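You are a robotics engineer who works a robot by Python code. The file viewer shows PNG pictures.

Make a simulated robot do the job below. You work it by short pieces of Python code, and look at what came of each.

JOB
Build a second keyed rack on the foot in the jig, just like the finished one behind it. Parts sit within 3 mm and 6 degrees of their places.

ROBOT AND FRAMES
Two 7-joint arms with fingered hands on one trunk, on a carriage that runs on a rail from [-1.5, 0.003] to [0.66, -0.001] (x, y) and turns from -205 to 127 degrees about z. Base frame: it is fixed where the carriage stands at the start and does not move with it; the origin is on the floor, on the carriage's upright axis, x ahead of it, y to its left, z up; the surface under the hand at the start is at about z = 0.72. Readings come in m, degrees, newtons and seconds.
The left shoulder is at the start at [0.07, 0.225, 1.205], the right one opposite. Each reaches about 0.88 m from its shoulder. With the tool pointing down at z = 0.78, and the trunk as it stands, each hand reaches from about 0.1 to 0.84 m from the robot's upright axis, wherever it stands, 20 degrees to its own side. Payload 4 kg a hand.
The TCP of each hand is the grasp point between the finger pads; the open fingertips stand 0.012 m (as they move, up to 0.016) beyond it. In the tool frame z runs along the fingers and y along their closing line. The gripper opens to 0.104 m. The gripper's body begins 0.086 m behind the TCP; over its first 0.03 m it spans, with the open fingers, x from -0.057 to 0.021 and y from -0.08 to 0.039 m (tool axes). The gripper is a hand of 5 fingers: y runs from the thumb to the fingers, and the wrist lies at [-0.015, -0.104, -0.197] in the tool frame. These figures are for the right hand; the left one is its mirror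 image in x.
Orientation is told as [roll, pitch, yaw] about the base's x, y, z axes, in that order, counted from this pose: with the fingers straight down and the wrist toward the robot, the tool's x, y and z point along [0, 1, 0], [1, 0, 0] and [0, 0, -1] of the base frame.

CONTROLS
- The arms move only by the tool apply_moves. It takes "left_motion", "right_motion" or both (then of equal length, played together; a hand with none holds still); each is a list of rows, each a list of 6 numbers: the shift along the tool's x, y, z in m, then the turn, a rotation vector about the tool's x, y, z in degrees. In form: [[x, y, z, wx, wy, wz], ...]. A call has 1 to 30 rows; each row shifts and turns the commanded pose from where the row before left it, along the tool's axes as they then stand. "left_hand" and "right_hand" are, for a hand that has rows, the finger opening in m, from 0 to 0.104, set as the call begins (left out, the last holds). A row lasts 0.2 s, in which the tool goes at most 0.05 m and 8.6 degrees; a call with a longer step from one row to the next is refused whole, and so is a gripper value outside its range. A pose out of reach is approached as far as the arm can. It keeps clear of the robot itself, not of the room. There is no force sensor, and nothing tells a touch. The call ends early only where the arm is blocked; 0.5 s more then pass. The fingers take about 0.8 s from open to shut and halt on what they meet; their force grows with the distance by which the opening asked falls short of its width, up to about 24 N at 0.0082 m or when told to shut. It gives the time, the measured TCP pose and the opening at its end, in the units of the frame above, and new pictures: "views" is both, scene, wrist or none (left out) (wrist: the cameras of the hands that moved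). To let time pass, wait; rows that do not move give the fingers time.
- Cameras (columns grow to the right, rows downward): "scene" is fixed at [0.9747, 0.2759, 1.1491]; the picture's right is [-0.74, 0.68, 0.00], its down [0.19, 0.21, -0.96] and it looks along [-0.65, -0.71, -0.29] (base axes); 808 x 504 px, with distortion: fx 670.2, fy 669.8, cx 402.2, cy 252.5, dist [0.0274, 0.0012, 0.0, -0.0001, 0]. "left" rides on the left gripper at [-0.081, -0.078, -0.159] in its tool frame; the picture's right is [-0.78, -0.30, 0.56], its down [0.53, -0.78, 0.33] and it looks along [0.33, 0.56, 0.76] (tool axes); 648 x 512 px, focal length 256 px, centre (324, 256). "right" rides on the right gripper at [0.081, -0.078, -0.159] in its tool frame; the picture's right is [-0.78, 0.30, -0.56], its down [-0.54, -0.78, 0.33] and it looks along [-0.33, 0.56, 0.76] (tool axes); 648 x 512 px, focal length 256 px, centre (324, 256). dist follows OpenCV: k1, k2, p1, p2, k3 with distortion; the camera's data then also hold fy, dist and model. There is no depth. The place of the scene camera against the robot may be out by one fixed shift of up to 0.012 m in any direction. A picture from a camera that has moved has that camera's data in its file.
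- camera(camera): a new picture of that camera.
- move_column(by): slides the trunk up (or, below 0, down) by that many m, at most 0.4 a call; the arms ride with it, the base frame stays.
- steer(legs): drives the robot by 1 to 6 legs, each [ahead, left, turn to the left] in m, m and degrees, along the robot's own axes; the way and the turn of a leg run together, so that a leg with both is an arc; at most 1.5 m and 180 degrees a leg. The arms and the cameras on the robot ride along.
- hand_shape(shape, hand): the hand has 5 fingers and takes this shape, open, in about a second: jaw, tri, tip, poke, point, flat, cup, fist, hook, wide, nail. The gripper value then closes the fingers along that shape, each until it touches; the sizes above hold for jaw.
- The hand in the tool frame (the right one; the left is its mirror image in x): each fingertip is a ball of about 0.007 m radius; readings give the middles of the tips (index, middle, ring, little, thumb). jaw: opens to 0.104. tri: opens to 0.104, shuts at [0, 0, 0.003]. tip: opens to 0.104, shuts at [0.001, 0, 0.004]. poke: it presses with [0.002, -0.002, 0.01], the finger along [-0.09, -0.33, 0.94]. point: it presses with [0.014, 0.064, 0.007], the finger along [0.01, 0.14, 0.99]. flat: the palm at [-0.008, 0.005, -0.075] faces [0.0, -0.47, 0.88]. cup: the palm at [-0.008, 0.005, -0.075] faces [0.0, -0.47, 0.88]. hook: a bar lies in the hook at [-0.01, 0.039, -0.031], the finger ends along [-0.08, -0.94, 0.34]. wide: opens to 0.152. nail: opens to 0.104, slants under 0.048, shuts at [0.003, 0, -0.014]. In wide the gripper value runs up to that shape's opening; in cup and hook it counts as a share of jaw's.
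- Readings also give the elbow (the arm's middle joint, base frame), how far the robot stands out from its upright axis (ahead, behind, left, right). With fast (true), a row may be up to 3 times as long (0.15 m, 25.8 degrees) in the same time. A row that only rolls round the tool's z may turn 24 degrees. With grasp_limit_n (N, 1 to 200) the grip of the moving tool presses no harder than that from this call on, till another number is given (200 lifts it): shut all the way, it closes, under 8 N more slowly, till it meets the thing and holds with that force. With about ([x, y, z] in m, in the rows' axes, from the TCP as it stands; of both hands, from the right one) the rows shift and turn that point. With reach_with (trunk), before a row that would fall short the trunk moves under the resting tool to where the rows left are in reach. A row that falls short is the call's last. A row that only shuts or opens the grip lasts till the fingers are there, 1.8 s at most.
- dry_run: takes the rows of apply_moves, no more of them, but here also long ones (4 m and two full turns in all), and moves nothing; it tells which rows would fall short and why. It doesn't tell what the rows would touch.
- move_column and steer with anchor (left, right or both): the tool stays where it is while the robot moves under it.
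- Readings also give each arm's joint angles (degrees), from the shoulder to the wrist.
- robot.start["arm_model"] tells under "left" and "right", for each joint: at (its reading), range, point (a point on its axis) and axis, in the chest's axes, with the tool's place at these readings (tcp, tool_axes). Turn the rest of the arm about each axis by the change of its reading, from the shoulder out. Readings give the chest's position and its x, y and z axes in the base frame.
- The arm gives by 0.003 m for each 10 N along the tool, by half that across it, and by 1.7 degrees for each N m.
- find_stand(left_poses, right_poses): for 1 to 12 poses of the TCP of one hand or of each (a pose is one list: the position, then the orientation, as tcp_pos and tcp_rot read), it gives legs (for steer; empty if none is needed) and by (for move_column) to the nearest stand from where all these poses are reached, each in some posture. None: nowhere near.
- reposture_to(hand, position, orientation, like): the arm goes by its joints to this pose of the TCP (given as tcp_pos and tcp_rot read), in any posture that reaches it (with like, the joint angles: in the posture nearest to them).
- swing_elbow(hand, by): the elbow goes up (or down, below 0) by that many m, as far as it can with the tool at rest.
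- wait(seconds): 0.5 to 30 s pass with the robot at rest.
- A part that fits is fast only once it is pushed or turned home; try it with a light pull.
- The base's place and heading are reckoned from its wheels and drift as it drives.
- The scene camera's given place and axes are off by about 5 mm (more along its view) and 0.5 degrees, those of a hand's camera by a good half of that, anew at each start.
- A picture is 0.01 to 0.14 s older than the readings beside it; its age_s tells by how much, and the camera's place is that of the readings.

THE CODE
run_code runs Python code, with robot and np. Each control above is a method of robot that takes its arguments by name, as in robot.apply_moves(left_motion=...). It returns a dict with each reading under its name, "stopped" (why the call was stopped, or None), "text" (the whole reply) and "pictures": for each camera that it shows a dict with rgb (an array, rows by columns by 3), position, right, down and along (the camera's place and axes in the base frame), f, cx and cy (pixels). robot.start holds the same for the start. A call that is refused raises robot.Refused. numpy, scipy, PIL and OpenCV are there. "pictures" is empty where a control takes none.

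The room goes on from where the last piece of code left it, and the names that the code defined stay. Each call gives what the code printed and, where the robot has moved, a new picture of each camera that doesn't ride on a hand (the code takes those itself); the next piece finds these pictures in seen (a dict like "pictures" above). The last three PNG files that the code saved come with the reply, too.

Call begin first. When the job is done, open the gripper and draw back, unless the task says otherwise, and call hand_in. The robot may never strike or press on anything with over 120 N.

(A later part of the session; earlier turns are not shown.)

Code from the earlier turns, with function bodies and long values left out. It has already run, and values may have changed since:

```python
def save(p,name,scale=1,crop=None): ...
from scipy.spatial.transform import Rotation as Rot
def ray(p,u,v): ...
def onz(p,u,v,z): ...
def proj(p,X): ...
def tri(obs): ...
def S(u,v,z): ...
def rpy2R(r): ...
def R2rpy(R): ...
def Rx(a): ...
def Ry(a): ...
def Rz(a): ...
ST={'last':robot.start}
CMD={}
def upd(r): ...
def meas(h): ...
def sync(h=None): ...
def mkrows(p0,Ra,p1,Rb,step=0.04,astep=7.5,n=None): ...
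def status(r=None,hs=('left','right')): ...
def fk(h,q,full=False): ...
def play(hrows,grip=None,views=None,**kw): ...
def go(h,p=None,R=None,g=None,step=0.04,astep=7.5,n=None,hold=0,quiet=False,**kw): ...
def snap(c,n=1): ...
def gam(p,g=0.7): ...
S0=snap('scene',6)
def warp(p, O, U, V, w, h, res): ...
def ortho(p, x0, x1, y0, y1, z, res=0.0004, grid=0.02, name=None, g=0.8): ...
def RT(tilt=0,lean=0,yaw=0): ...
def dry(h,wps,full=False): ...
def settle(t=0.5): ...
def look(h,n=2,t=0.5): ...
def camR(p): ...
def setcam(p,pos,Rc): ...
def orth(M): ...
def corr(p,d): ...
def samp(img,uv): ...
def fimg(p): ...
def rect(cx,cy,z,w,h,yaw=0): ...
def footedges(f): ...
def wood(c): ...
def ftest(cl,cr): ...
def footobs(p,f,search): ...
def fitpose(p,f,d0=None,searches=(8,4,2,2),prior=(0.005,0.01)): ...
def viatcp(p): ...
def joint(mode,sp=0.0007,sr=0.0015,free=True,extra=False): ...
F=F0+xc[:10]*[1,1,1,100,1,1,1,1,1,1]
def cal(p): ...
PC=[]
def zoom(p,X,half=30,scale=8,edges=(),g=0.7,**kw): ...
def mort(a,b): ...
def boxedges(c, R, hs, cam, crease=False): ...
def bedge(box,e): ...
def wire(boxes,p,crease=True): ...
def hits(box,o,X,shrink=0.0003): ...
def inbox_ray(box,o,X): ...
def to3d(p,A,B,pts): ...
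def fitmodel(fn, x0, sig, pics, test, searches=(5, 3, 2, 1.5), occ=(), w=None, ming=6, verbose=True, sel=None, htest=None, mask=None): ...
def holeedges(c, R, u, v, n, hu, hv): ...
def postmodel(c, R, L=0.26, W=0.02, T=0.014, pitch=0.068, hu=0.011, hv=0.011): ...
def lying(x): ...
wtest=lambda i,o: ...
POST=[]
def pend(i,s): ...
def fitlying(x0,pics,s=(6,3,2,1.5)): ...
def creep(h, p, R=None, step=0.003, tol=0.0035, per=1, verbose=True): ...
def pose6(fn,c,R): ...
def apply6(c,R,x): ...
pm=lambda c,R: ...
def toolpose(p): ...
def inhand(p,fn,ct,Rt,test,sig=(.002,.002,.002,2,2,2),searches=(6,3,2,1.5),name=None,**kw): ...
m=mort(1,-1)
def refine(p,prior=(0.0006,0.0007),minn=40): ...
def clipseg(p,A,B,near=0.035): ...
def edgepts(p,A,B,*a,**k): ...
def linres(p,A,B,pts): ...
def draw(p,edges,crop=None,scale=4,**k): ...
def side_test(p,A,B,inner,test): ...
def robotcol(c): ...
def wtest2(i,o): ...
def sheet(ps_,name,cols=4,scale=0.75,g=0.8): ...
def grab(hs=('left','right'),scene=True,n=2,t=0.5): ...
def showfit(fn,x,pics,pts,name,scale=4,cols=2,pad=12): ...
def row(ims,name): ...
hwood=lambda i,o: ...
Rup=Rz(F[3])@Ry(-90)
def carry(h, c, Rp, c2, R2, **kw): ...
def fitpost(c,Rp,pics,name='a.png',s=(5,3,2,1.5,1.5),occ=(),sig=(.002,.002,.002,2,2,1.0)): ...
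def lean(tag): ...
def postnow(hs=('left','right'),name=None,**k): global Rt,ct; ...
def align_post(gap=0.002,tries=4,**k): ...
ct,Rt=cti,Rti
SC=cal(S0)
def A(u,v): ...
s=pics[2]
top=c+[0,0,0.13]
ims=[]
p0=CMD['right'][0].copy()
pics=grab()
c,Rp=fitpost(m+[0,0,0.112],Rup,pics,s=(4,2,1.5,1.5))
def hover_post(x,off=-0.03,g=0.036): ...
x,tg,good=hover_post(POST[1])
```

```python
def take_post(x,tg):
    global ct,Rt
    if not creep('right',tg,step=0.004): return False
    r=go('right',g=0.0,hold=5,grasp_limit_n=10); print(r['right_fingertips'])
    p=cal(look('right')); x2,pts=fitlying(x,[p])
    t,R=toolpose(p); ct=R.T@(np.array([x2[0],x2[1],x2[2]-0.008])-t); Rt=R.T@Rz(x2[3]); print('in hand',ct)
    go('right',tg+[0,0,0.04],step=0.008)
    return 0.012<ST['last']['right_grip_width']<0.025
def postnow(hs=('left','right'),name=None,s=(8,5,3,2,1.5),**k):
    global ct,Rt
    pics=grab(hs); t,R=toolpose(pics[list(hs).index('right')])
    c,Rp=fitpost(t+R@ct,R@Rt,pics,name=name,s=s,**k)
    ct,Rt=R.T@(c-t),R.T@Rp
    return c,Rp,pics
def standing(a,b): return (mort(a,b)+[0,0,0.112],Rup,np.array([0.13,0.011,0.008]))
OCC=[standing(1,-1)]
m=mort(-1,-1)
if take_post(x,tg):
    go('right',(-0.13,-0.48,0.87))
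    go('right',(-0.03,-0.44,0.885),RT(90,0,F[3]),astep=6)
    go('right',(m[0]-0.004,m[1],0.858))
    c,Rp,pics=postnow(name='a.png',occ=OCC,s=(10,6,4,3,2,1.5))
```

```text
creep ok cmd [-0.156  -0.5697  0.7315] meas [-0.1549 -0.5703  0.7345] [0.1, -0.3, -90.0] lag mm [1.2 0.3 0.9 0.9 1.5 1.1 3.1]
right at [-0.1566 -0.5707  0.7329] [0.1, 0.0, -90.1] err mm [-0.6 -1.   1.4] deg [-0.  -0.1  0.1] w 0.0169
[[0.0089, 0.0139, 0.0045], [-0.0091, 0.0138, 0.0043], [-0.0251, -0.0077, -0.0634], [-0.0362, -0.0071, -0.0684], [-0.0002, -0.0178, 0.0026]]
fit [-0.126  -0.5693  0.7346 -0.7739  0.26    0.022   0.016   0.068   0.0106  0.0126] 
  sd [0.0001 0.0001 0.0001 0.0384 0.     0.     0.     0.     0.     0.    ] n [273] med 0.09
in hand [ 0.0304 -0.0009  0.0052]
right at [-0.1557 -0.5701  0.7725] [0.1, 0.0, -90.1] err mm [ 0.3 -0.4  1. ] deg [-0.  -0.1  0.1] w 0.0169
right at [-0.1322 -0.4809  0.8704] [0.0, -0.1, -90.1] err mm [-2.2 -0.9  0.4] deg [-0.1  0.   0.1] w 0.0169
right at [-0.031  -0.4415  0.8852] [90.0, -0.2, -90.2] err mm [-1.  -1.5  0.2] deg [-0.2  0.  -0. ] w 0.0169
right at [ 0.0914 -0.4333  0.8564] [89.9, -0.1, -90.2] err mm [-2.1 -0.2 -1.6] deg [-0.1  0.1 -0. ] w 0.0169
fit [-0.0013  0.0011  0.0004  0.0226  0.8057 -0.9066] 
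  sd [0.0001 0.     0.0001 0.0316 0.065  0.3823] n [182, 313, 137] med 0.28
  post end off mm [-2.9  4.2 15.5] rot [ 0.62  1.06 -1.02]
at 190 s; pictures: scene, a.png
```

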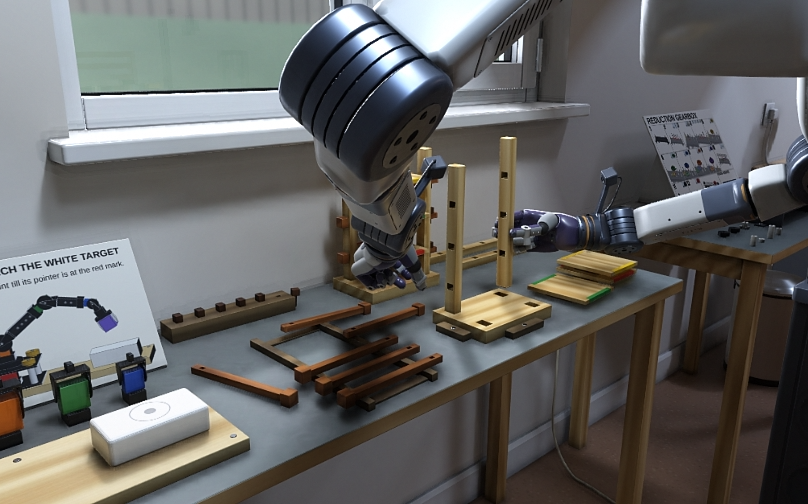

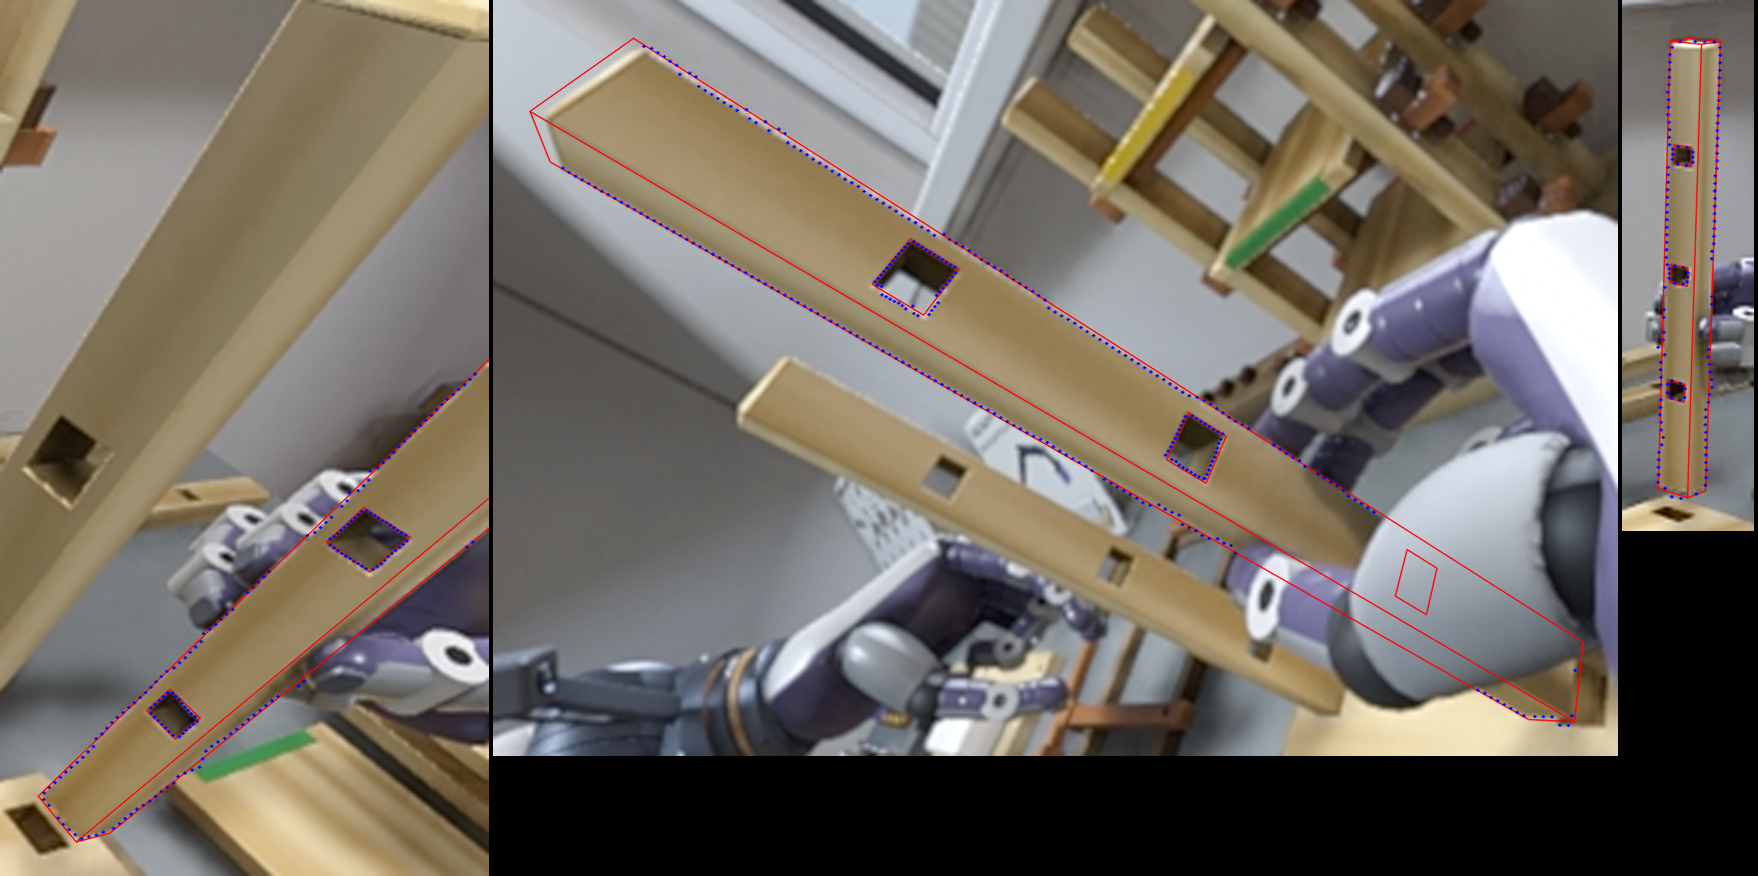

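```python
PD=[0.2595,0.0218,0.0158,0.068,0.0106,0.0126]
def insert_post():
    ok,e,pics=align_post(occ=OCC)
    if not ok: print('not aligned'); return False
    p0=CMD['right'][0].copy()
    ok=creep('right',p0+[0,0,-e[2]-0.008],step=0.003,tol=0.003)
    c,Rp,pics=postnow(occ=OCC,name='a.png'); e=c-0.13*Rp[:,0]-m
    row([zoom(pics[0],m,30,10),zoom(pics[2],m,20,15)],'b.png')
    if not ok or e[2]>-0.005: print('not in'); return False
    creep('right',CMD['right'][0]+[0,0,-(0.018+e[2])-0.005],step=0.002,tol=0.004)
    c,Rp,pics=postnow(occ=OCC,name='a.png'); e=c-0.13*Rp[:,0]-m
    return e[2]<-0.017
carry('right',c,Rp,m+[0,0,0.133],Rup,step=0.005)
done=insert_post(); print(done)
```

```text
right at [ 0.093  -0.4354  0.8461] [90.8, -0.8, -89.0] err mm [-1.7  0.9  0.6] deg [-0.2  0.3  0.2] w 0.0169
fit [ 0.0001 -0.0001 -0.     -0.0845  0.3357 -0.2482] 
  sd [0.0001 0.     0.0001 0.0321 0.0643 0.3815] n [177, 323, 140] med 0.34
  post end off mm [-0.2  0.   4.8] rot [-0.13  0.34 -0.12]
fit [ 0.      0.0001 -0.     -0.0074 -0.2107 -0.7419] 
  sd [0.0001 0.     0.0001 0.0302 0.0673 0.3675] n [183, 322, 139] med 0.32
  post end off mm [ 0.8 -0.8  2.1] rot [ 0.22 -0.17 -0.87]
fit [-0.0006  0.0001  0.0001  0.0253 -0.8136 -0.7078] 
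  sd [0.0001 0.     0.0001 0.0289 0.0656 0.3461] n [183, 328, 134] med 0.33
  post end off mm [1.3 1.  2.1] rot [ 0.25 -0.99 -0.56]
fit [-0.0001 -0.     -0.0002 -0.0266  0.1951 -0.2353] 
  sd [0.0001 0.     0.0001 0.0319 0.0574 0.3359] n [178, 334, 139] med 0.36
  post end off mm [-0.5 -0.2  1.5] rot [-0.17  0.31 -0.3 ]
creep ok cmd [ 0.0941 -0.436   0.8331] meas [ 0.0938 -0.4366  0.8343] [90.1, -0.8, -87.5] lag mm [0.2 2.3 1.2 1.2]
fit [ 0.0006 -0.0002  0.0005  0.4139  1.0817 -1.0237] 
  sd [0.0001 0.     0.0001 0.0332 0.0596 0.3368] n [177, 317, 133] med 0.32
  post end off mm [-1.7 -0.2 -7. ] rot [ 0.19  1.36 -1.36]
creep ok cmd [ 0.0941 -0.436   0.8171] meas [ 0.0935 -0.436   0.8208] [90.5, -0.9, -87.6] lag mm [ 0.9  0.5  2.1  1.9  1.3 -0.2  1.7  3.   3.7]
fit [-0.0006  0.0003  0.0022 -0.067  -0.5469 -0.3975] 
  sd [0.0001 0.     0.0001 0.033  0.0612 0.3181] n [190, 314, 126] med 0.29
  post end off mm [ -1.4  -0.3 -18. ] rot [-0.08  0.5  -1.78]
True
at 203 s; pictures: scene, b.png, a.png
```

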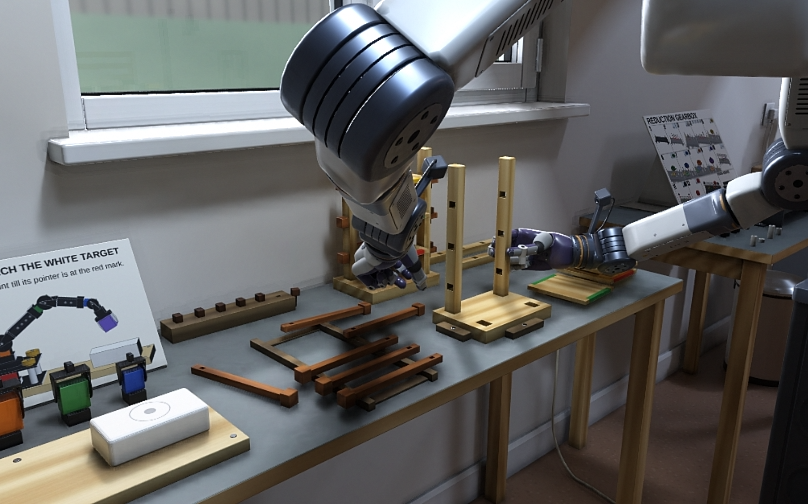

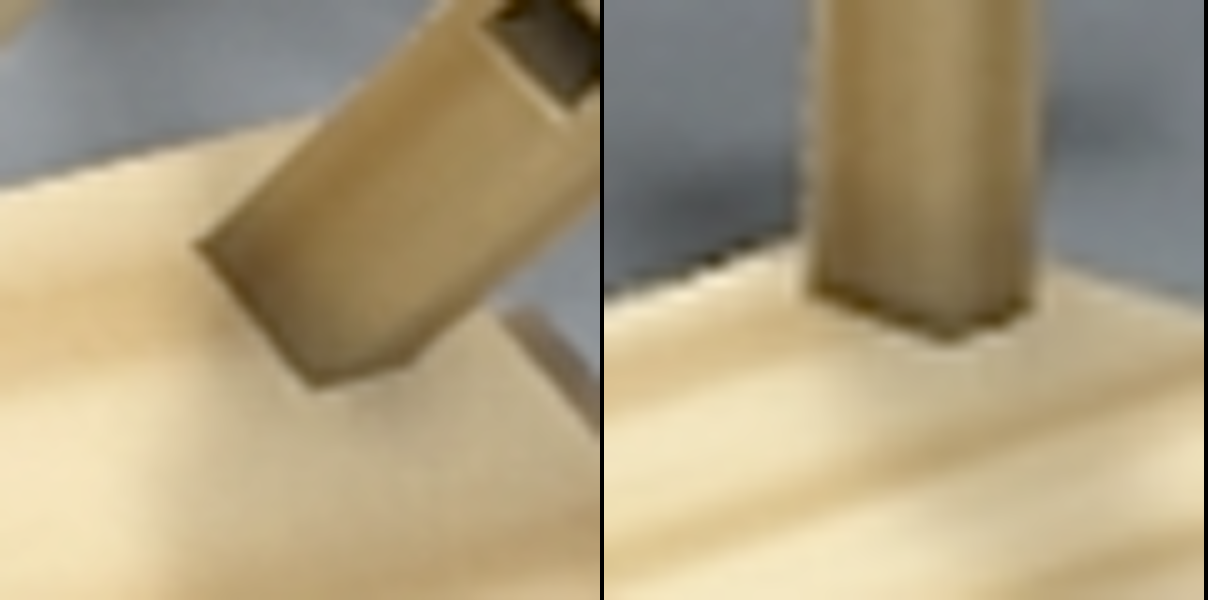

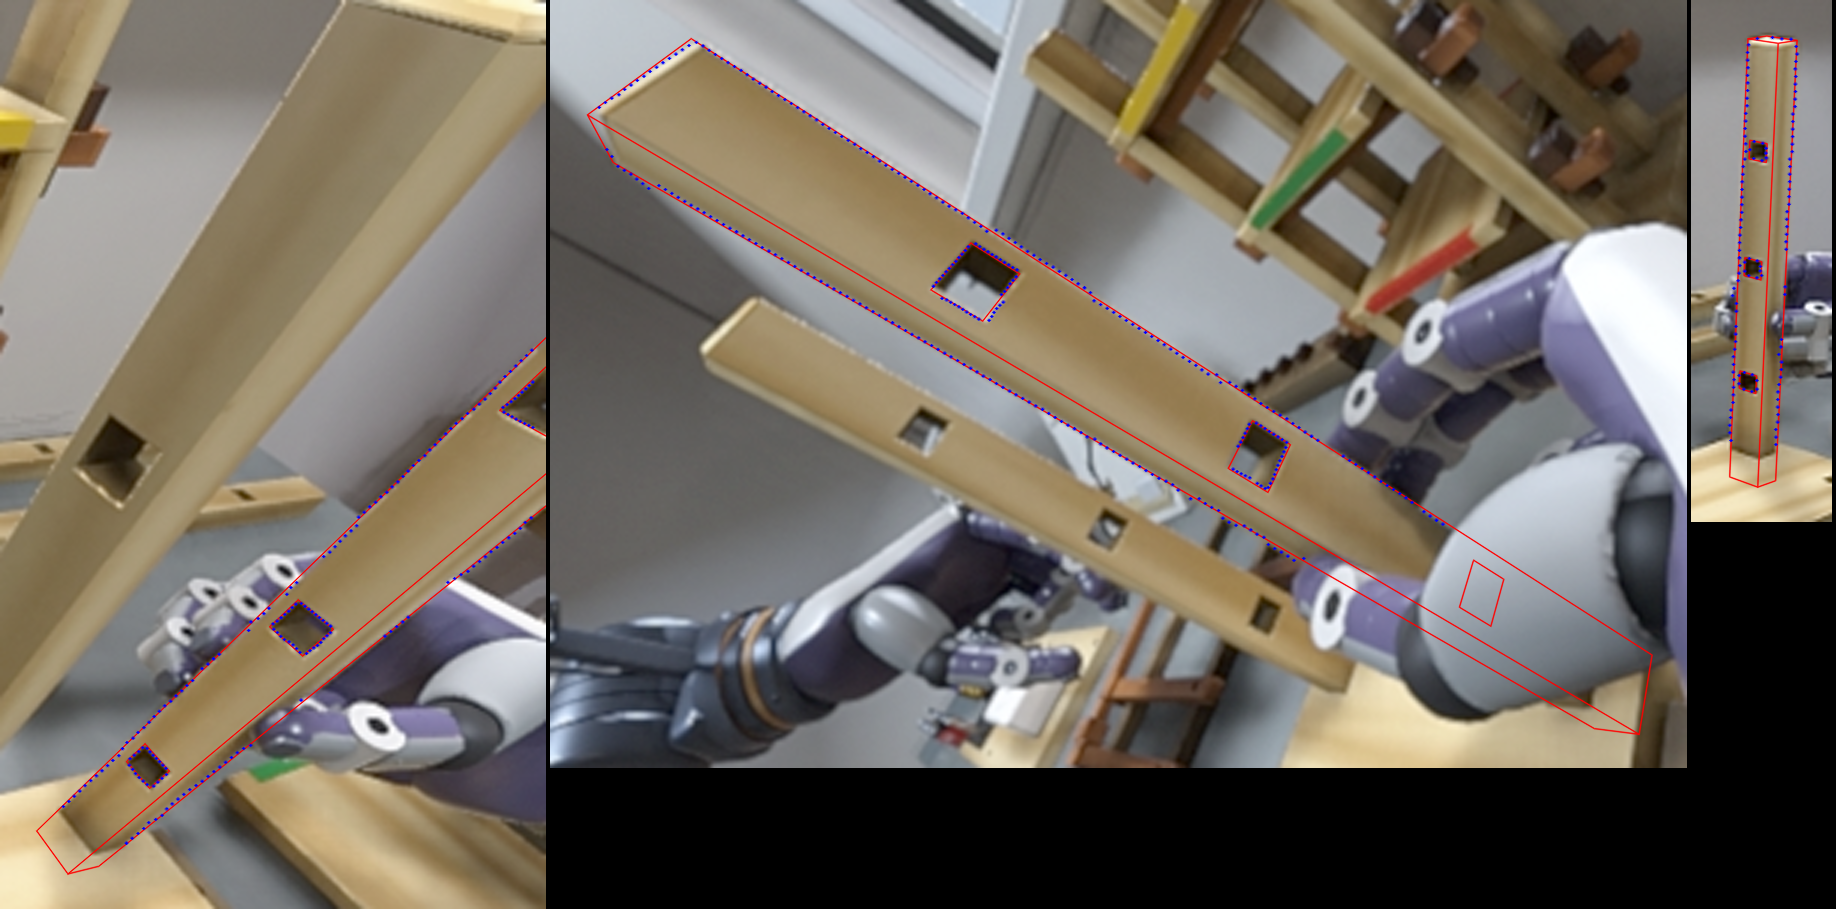

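```python
go('right',CMD['right'][0]+[0,0,0.003],quiet=True)
go('right',g=0.045,hold=3,quiet=True)
go('right',CMD['right'][0]+[-0.07,0,0.02])
go('right',(0.0,-0.42,0.85),RT(45))
OCC.append(standing(-1,-1))
PRL=[]
for p,R in [((0.50,-0.42,0.84),RT(0)),((0.58,-0.46,0.82),RT(0)),((0.60,-0.52,0.84),RT(-10)),((0.50,-0.58,0.82),RT(0)),((0.44,-0.58,0.82),RT(-25))]:
    r=go('left',p,R)
    if r['stopped']: break
    PRL.append(refine(look('left')))
sheet(PRL,'a.png',3,1)
ortho(PRL[1],0.28,0.68,-0.6,-0.28,0.737,res=0.0003,name='b.png');
```

```text
right at [ 0.0217 -0.4354  0.8396] [90.1, -0.8, -87.6] err mm [-2.4  0.6 -0.5] deg [0.1 0.1 0. ] w 0.0455
right at [-0.0005 -0.4208  0.8515] [44.7, -0.1, -90.1] err mm [-0.5 -0.8  1.5] deg [-0.1  0.3 -0.1] w 0.0455
left at [ 0.5023 -0.4199  0.8393] [-0.1, -0.3, -90.0] err mm [ 2.3  0.1 -0.7] deg [-0.3  0.1 -0. ] w 0.021
left at [ 0.5802 -0.4596  0.819 ] [-0.2, -0.2, -90.1] err mm [ 0.2  0.4 -1. ] deg [-0.2  0.2 -0.1] w 0.021
left at [ 0.5996 -0.519   0.8397] [-9.9, -0.1, -90.2] err mm [-0.4  1.  -0.3] deg [-0.1 -0.1 -0.2] w 0.021
left at [ 0.5    -0.5788  0.8196] [-0.1, -0.2, -90.2] err mm [ 0.   1.2 -0.4] deg [-0.2  0.1 -0.2] w 0.021
left at [ 0.4392 -0.5788  0.8188] [-24.9, -0.2, -90.2] err mm [-0.8  1.2 -1.2] deg [-0.2 -0.1 -0.2] w 0.021
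at 217 s; pictures: scene, a.png, b.png
```

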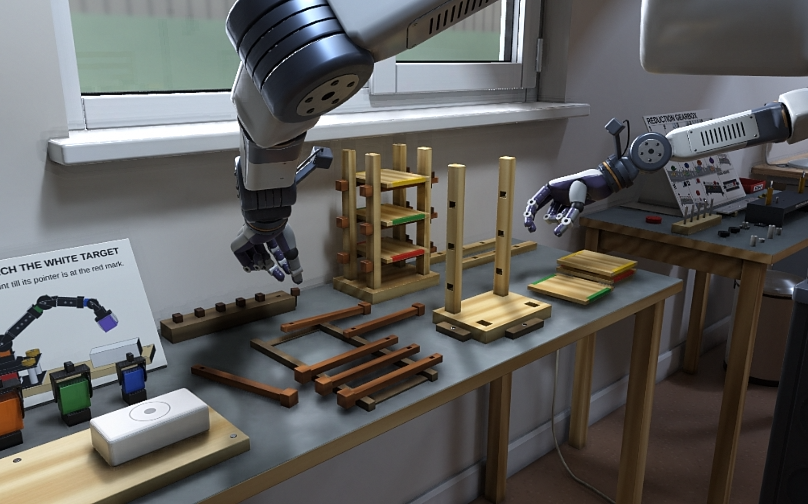

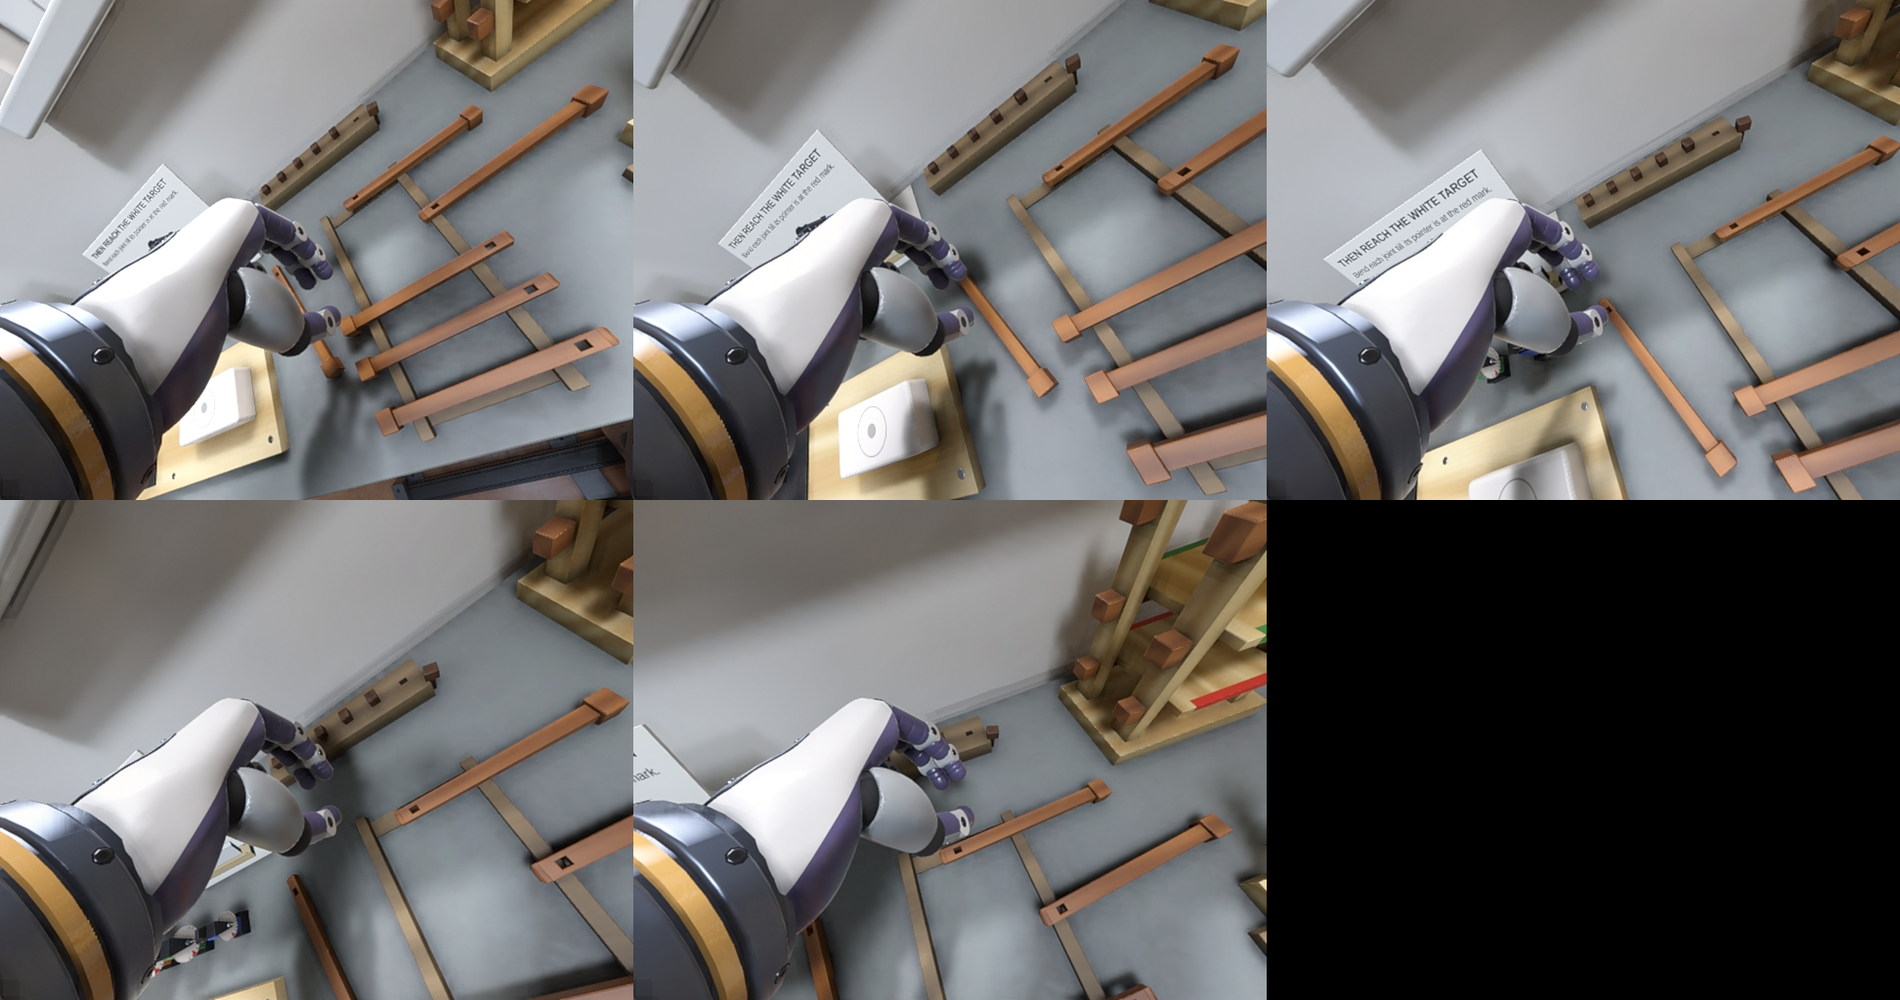

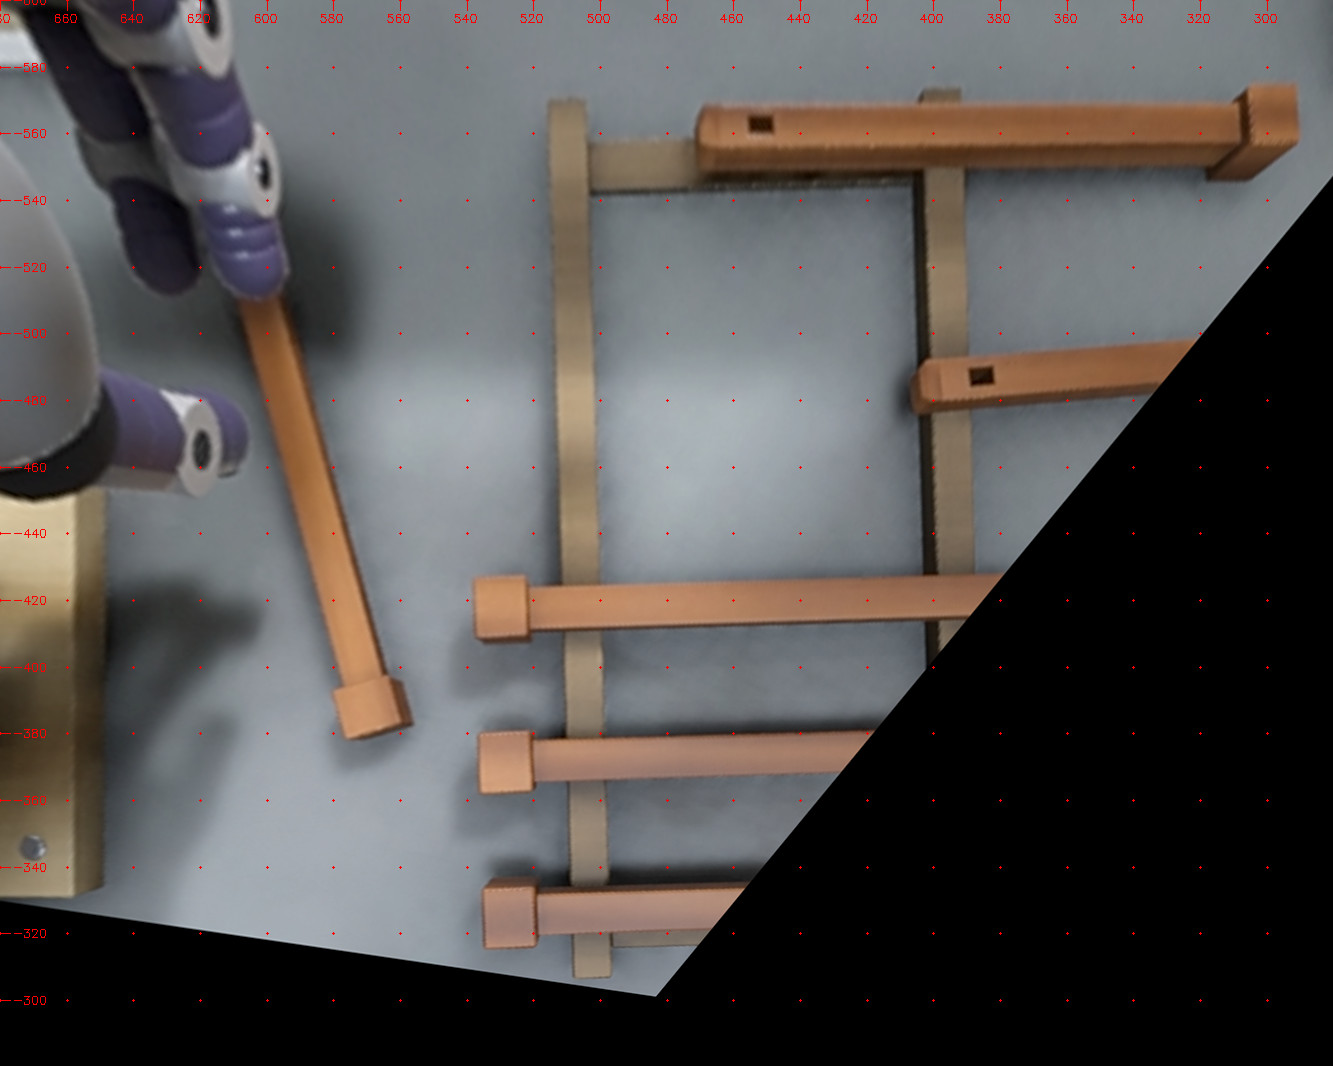

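```python
RD=[0.163,0.012,0.010,0.016,0.018,0.018,0.147,0.007,0.0055]
def railmodel(c,R,Ls,W,H,Lh,Wh,Hh,hx,hu,hv):
    # c: middle of the head's inner face; R x: from tip to head, z: along the key hole
    ex=[]
    for s in(1,-1): ex+=holeedges(c+R@np.array([-hx,0,s*H/2]),R,R[:,0],R[:,1],s*R[:,2],hu/2,hv/2)
    return [(c+R@np.array([-Ls/2,0,0]),R,np.array([Ls,W,H])/2),(c+R@np.array([Lh/2,0,0]),R,np.array([Lh,Wh,Hh])/2)],ex
def raillying(x): return railmodel(x[:3],Rz(x[3])@Ry(x[4]),*x[5:])
def isrd(c): return c[0]>c[1]*1.18+3 and c[0]>c[2]*1.25+3
def rtest(i,o): return isrd(i) and not isrd(o) and not robotcol(o)
def rsel(ib,e):
    ax,a1,s1,a2,s2,cr=e
    if ib==0 and ax!=0: return False
    return True
rh=lambda i,o: isrd(i) and i.sum()>o.sum()+40
R_init=[(0.5195,-0.325,0.737,1.0,0),(0.520,-0.372,0.737,1.2,0),(0.5215,-0.418,0.737,1.2,0),(0.241,-0.502,0.73,183,3),(0.308,-0.563,0.73,180.5,4),(0.571,-0.394,0.729,101,-1.5)]
RAIL=[]
allp=PRL+[PC[16],PC[8],PC[9],PC[12],PC[4],SC]
for x0 in R_init[:3]:
    x,pts=fitmodel(raillying,list(x0)+RD,[.004,.004,.004,2,1]+[0,.002,.002,.002,.002,.002,.004,.002,.002],allp,rtest,searches=(5,3,2,1.5),sel=rsel,htest=rh,ming=4); RAIL.append(x)
showfit(raillying,x,allp[:2]+[SC],pts[:2]+pts[-1:],'a.png',4,3)
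row([zoom(PRL[0],RAIL[0][:3]+[-0.152,0,0],(35,30),10),zoom(PRL[3],(0.395,-0.487,0.735),(35,30),10),zoom(PRL[3],(0.38,-0.675,0.745),(35,30),10)],'b.png')
```

```text
fit [ 0.5186 -0.3273  0.7381  1.5477  0.0349  0.163   0.0118  0.0097  0.0146  0.0172  0.0164  0.1476  0.0075  0.0057] 
  sd [0.0002 0.     0.0002 0.0244 0.0991 0.     0.0001 0.0002 0.0002 0.0001 0.0005 0.0002 0.0002 0.0002] n [204, 108, 0, 0, 0, 86, 68, 76, 4, 0, 69] med 0.22
fit [ 0.5206 -0.3724  0.7372  1.7119  0.0992  0.163   0.0109  0.0106  0.0143  0.0172  0.0177  0.1483  0.0075  0.0054] 
  sd [0.0002 0.     0.0001 0.0286 0.0975 0.     0.0001 0.0003 0.0002 0.0002 0.0005 0.0002 0.0002 0.0002] n [170, 122, 103, 0, 0, 78, 77, 91, 46, 43, 65] med 0.26
fit [ 0.5215 -0.4172  0.7377  1.7064 -0.1544  0.163   0.0112  0.0106  0.0146  0.0167  0.0182  0.1478  0.0075  0.0053] 
  sd [0.0004 0.     0.0002 0.0299 0.0933 0.     0.0001 0.0002 0.0004 0.0002 0.0007 0.0004 0.0003 0.0002] n [157, 171, 114, 0, 12, 64, 79, 58, 62, 60, 73] med 0.21
at 217 s; pictures: a.png, b.png
```

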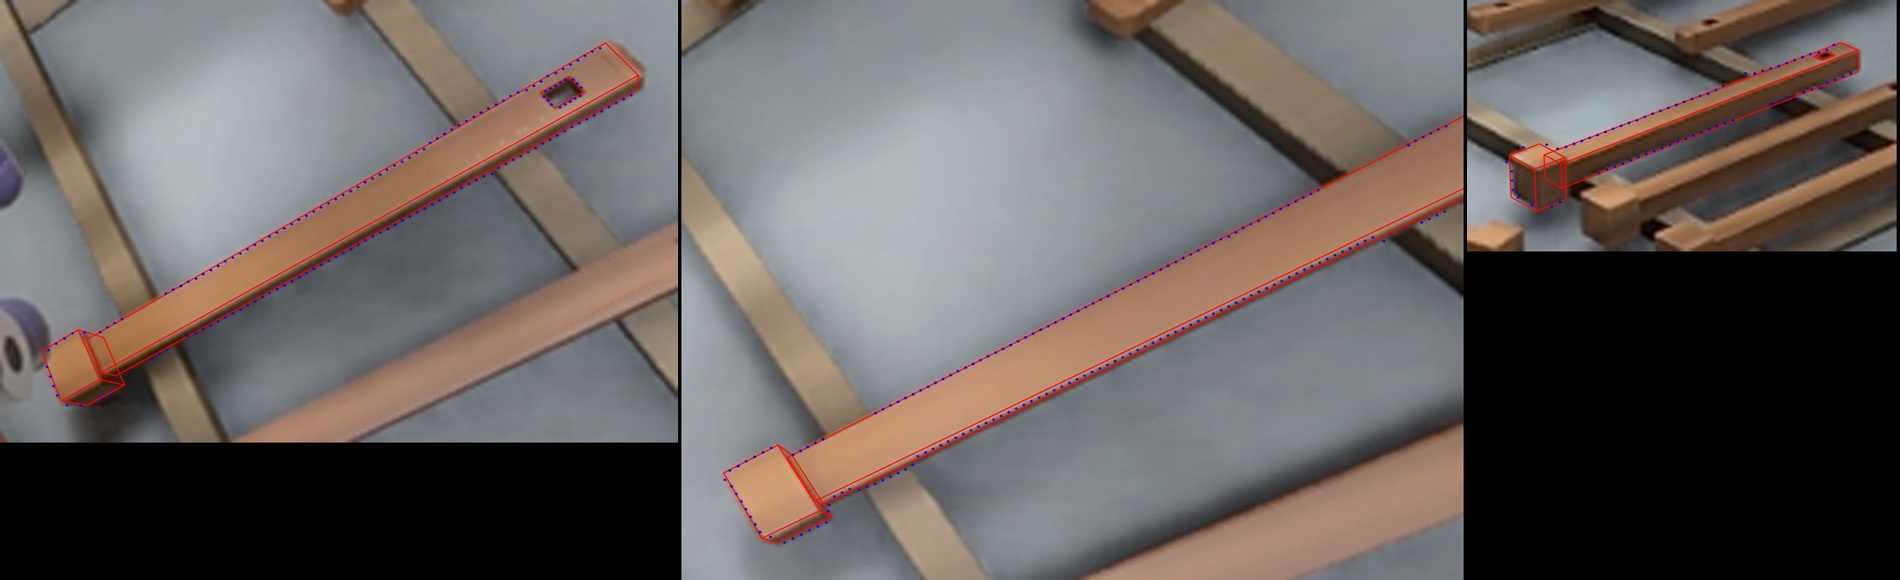

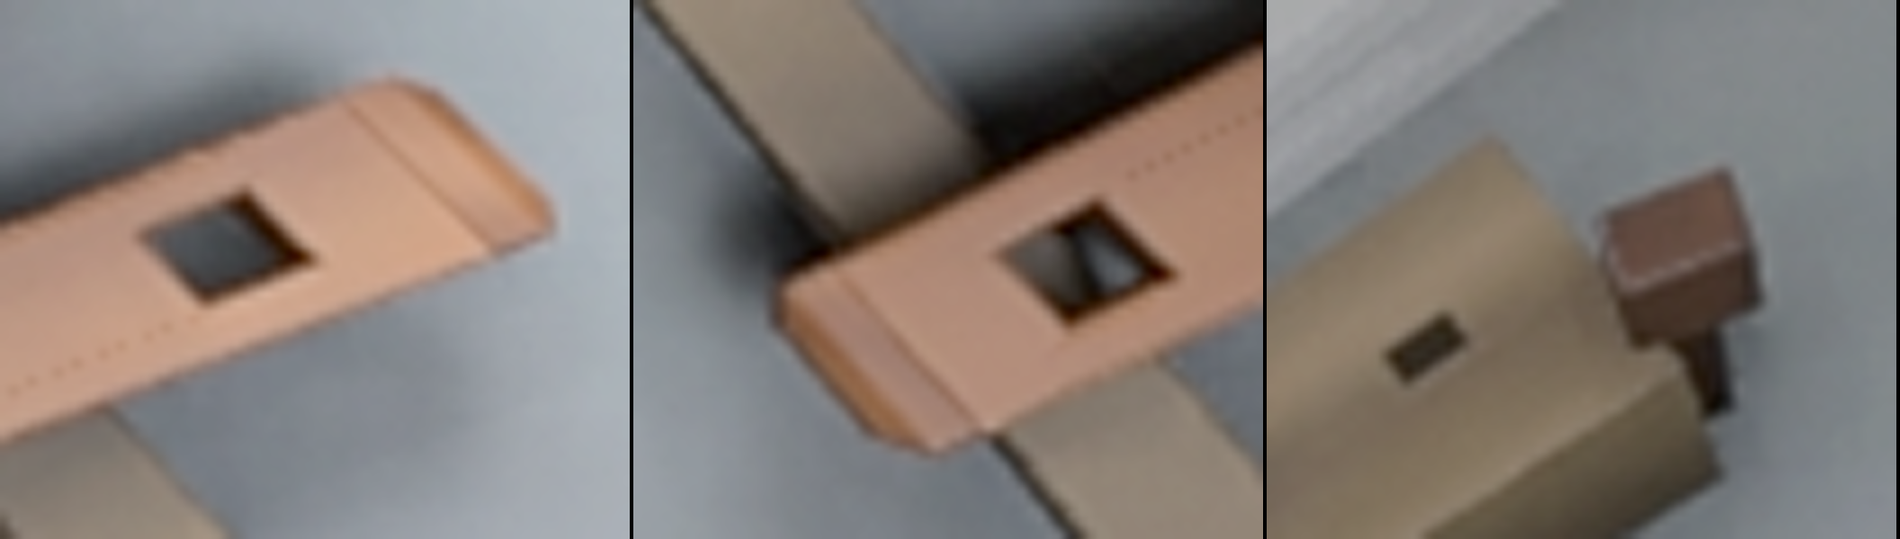

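```python
RD=[0.166,0.0118,0.010,0.015,0.0176,0.0176,0.148,0.0075,0.0055]
rm=lambda c,R: railmodel(c,R,*RD)
def fitrail_lying(x0,pics,s=(6,3,2,1.5),sig=(.004,.004,.001,2,0.3)):
    return fitmodel(raillying,list(x0[:5])+RD,list(sig)+[0]*9,pics,rtest,searches=s,sel=rsel,htest=rh,ming=4)
for i in range(3): RAIL[i]=fitrail_lying(list(RAIL[i][:2])+[0.7375,RAIL[i][3],0],allp)[0]
for x0 in R_init[3:]:
    x,pts=fitrail_lying(x0,allp,sig=(.004,.004,.003,2,2)); RAIL.append(x)
go('left',(0.50,-0.46,0.84),RT(-25))
r=upd(robot.hand_shape(shape='tip',hand='left'))
def headgrasp(x,tilt=-30):
    Rr=Rz(x[3])@Ry(x[4]); hc=x[:3]+Rr@np.array([0.008,0,0]); R=Rr@RT(tilt)
    return hc-R@np.array([0,0,0.0035]),R
x=RAIL[2]; tg,Rg=headgrasp(x)
go('left',tg+[0,0,0.07],Rg,g=0.034)
go('left',tg+[0,0,0.028],Rg,step=0.015)
p=cal(look('left')); print(ST['last']['left_fingertips']); x2,pts=fitrail_lying(x,[p]); s=cal(snap('scene',2))
row([zoom(p,x[:3]+[-0.05,0,0],(150,110),4,wire(raillying(x2)[0],p),pts=pts[0]),zoom(s,tg+[0,0,0.03],(60,70),6)],'a.png')
```

```text
fit [ 0.5187 -0.3272  0.7378  1.593   0.1625  0.166   0.0118  0.01    0.015   0.0176  0.0176  0.148   0.0075  0.0055] 
  sd [0.0001 0.     0.0002 0.0241 0.094  0.     0.     0.     0.     0.     0.     0.     0.     0.    ] n [206, 107, 0, 0, 0, 86, 69, 80, 6, 0, 68] med 0.29
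fit [ 0.5203 -0.3722  0.7369  1.699   0.324   0.166   0.0118  0.01    0.015   0.0176  0.0176  0.148   0.0075  0.0055] 
  sd [0.0001 0.     0.0002 0.0277 0.08   0.     0.     0.     0.     0.     0.     0.     0.     0.    ] n [185, 127, 102, 0, 0, 79, 76, 95, 48, 47, 63] med 0.35
fit [ 0.5215 -0.4172  0.7371  1.653   0.1869  0.166   0.0118  0.01    0.015   0.0176  0.0176  0.148   0.0075  0.0055] 
  sd [0.0001 0.0001 0.0002 0.0299 0.0845 0.     0.     0.     0.     0.     0.     0.     0.     0.    ] n [162, 171, 112, 0, 13, 64, 83, 57, 61, 64, 74] med 0.24
fit [  0.2418  -0.4997   0.7304 185.6456   2.5392   0.166    0.0118   0.01     0.015    0.0176   0.0176   0.148    0.0075   0.0055] 
  sd [0.0001 0.0001 0.0001 0.0301 0.0683 0.     0.     0.     0.     0.     0.     0.     0.     0.    ] n [197, 109, 61, 58, 131, 83, 88, 64, 69, 138, 67] med 0.26
fit [  0.3077  -0.565    0.7298 183.7332   4.6391   0.166    0.0118   0.01     0.015    0.0176   0.0176   0.148    0.0075   0.0055] 
  sd [0.0001 0.0001 0.0001 0.0405 0.086  0.     0.     0.     0.     0.     0.     0.     0.     0.    ] n [122, 161, 159, 221, 155, 53, 39, 34, 43, 93, 66] med 0.27
fit [  0.572   -0.3952   0.7294 105.6977  -1.3391   0.166    0.0118   0.01     0.015    0.0176   0.0176   0.148    0.0075   0.0055] 
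  sd [0.0001 0.0001 0.0001 0.0564 0.0949 0.     0.     0.     0.     0.     0.     0.     0.     0.    ] n [62, 112, 176, 87, 48, 32, 69, 22, 21, 0, 86] med 0.29
left at [ 0.5001 -0.4596  0.8405] [-24.9, -0.3, -90.1] err mm [0.1 0.4 0.5] deg [-0.3 -0.1 -0.1] w 0.021
left at [ 0.5306 -0.4158  0.8099] [-30.1, -0.1, -88.3] err mm [-0.7  1.1 -0.2] deg [-0.1 -0.1  0. ] w 0.0341
left at [ 0.5311 -0.4181  0.769 ] [-30.1, 0.0, -88.6] err mm [-0.2 -1.2  0.9] deg [ 0.  -0.1 -0.3] w 0.0304
[[0.0002, 0.0241, 0.0037], [0.0095, -0.0036, -0.0463], [0.0246, -0.0072, -0.0548], [0.0362, -0.0078, -0.0622], [0.0003, -0.0246, 0.0038]]
fit [ 0.5215 -0.4193  0.7363  1.675   0.168   0.166   0.0118  0.01    0.015   0.0176  0.0176  0.148   0.0075  0.0055] 
  sd [0.0002 0.0003 0.0006 0.109  0.2439 0.     0.     0.     0.     0.     0.     0.     0.     0.    ] n [157] med 0.12
at 222 s; pictures: scene, a.png
```

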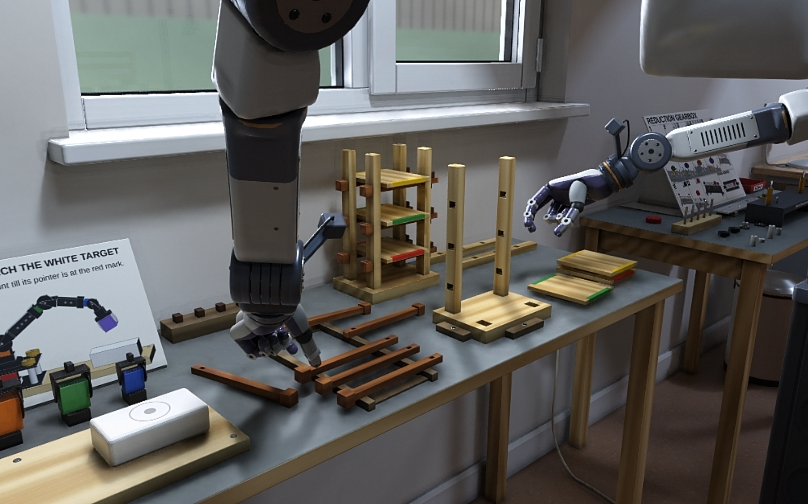

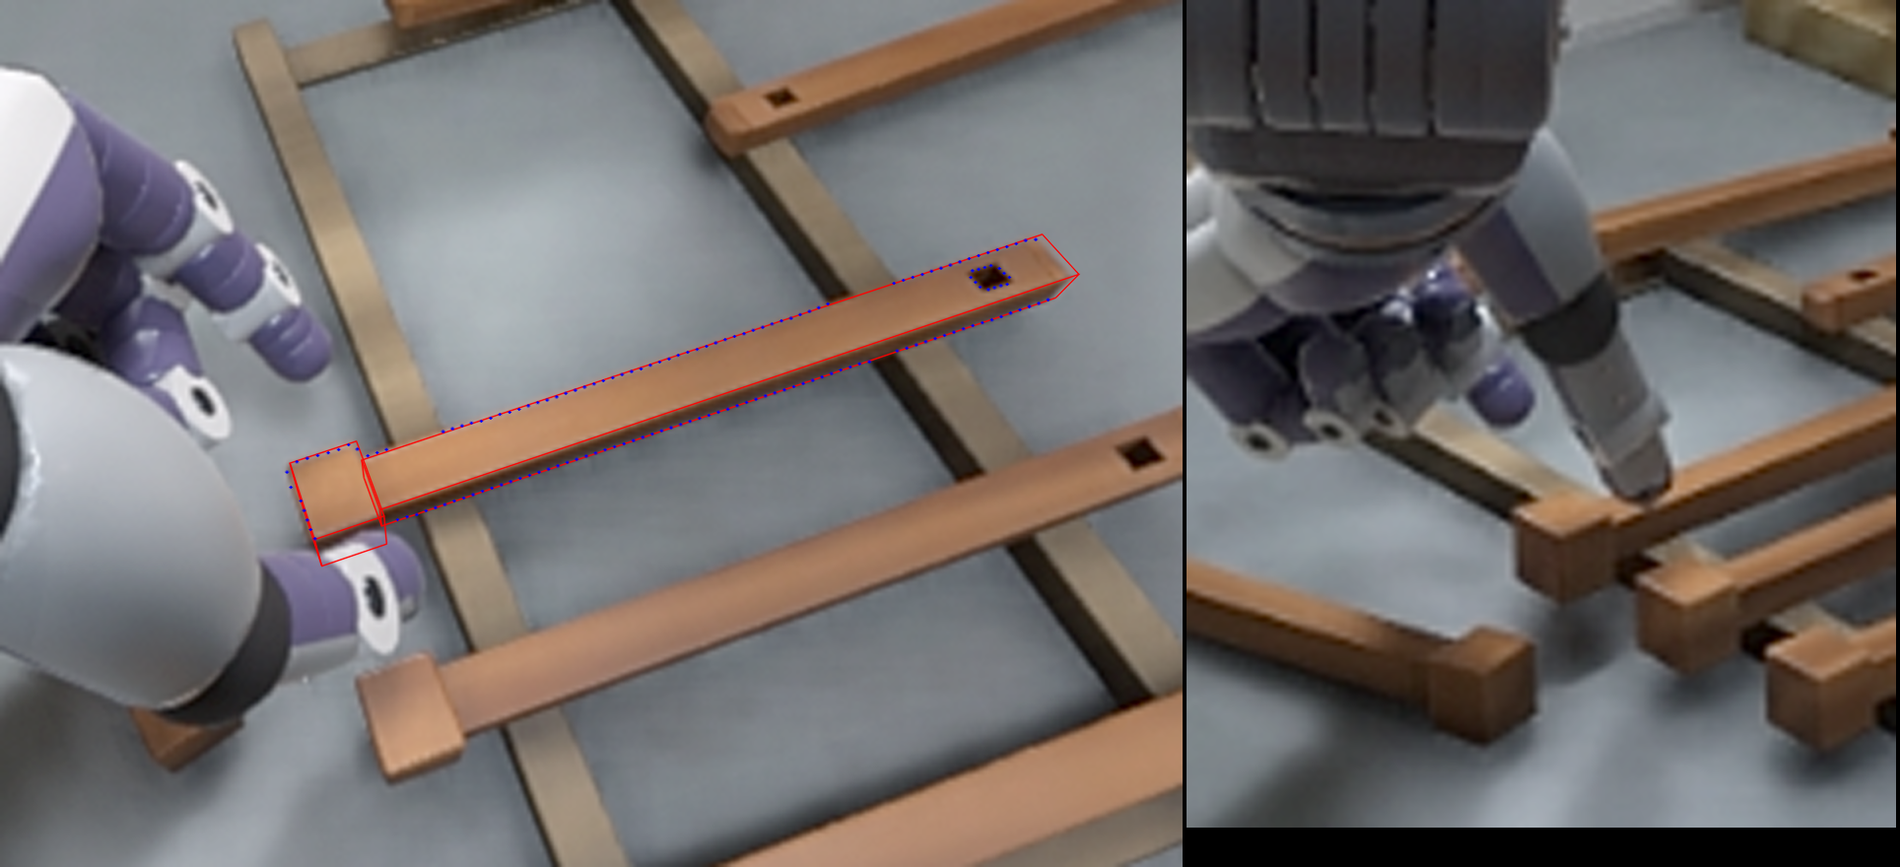

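```python
x=RAIL[2].copy(); x[1]=-0.4183; tg,Rg=headgrasp(x,-22)
go('left',tg+[0,0,0.024],Rg,g=0.031)
ok=creep('left',tg,step=0.004)
def railin(p,name=None,s=(6,3,2,1.5),sig=(.001,.001,.001,1,2,2)):
    global cl,Rl
    cl,Rl=inhand(p,rm,cl,Rl,rtest,sig=sig,searches=s,name=name,sel=rsel,htest=rh,ming=4,verbose=False)
    print('in hand',np.round(cl*1000,1),np.round(Rot.from_matrix(Rl0.T@Rl).as_rotvec(degrees=True),2),'w',ST['last']['left_grip_width'])
if ok:
    r=go('left',g=0.0,hold=5,grasp_limit_n=14); print(r['left_fingertips'])
    p=cal(look('left')); x2,pts=fitrail_lying(x,[p],sig=(.004,.004,.0003,2,0.1))
    t,R=toolpose(p); cl=R.T@(x2[:3]-t); Rl=R.T@Rz(x2[3])@Ry(x2[4]); Rl0=Rl.copy()
    go('left',tg+[0,0,0.03],step=0.008)
    p=cal(look('left')); railin(p,s=(10,6,3,2,1.5))
    for i in range(3):
        p=cal(look('left',t=1.0)); railin(p,'a.png')
```

```text
left at [ 0.5311 -0.4174  0.7645] [-22.1, 0.0, -88.4] err mm [0.3 0.6 0.2] deg [ 0.  -0.1 -0.1] w 0.0283
creep ok cmd [ 0.5308 -0.418   0.7403] meas [ 0.5312 -0.417   0.7404] [-22.1, 0.0, -88.4] lag mm [-0.8  0.  -0.5  1.1 -0.1  0.3  0.1]
left at [ 0.5311 -0.4167  0.7402] [-22.1, 0.0, -88.4] err mm [ 0.3  1.3 -0.1] deg [ 0.  -0.1 -0.1] w 0.0117
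[[-0.0007, 0.0124, 0.0042], [0.0077, -0.0029, -0.0583], [0.0254, -0.0047, -0.0659], [0.0364, -0.0051, -0.0705], [-0.0001, -0.0142, 0.0029]]
fit [ 0.5217 -0.4169  0.737   0.3822  0.1706  0.166   0.0118  0.01    0.015   0.0176  0.0176  0.148   0.0075  0.0055] 
  sd [0.0002 0.0001 0.0002 0.0601 0.0872 0.     0.     0.     0.     0.     0.     0.     0.     0.    ] n [197] med 0.15
left at [ 0.5311 -0.4171  0.7701] [-22.1, 0.0, -88.4] err mm [ 0.3  0.9 -0.2] deg [ 0.  -0.1 -0.1] w 0.0117
in hand [-6.  -0.4  6.6] [-0.35 -1.97 -0.3 ] w 0.0117
in hand [-6.5  0.2  7.2] [-0.5  -1.33  3.12] w 0.0117
in hand [-6.1  0.1  7.3] [-0.74 -1.44  1.77] w 0.0117
in hand [-6.   0.2  7.5] [-0.82 -1.36  1.73] w 0.0117
at 235 s; pictures: scene, a.png
```

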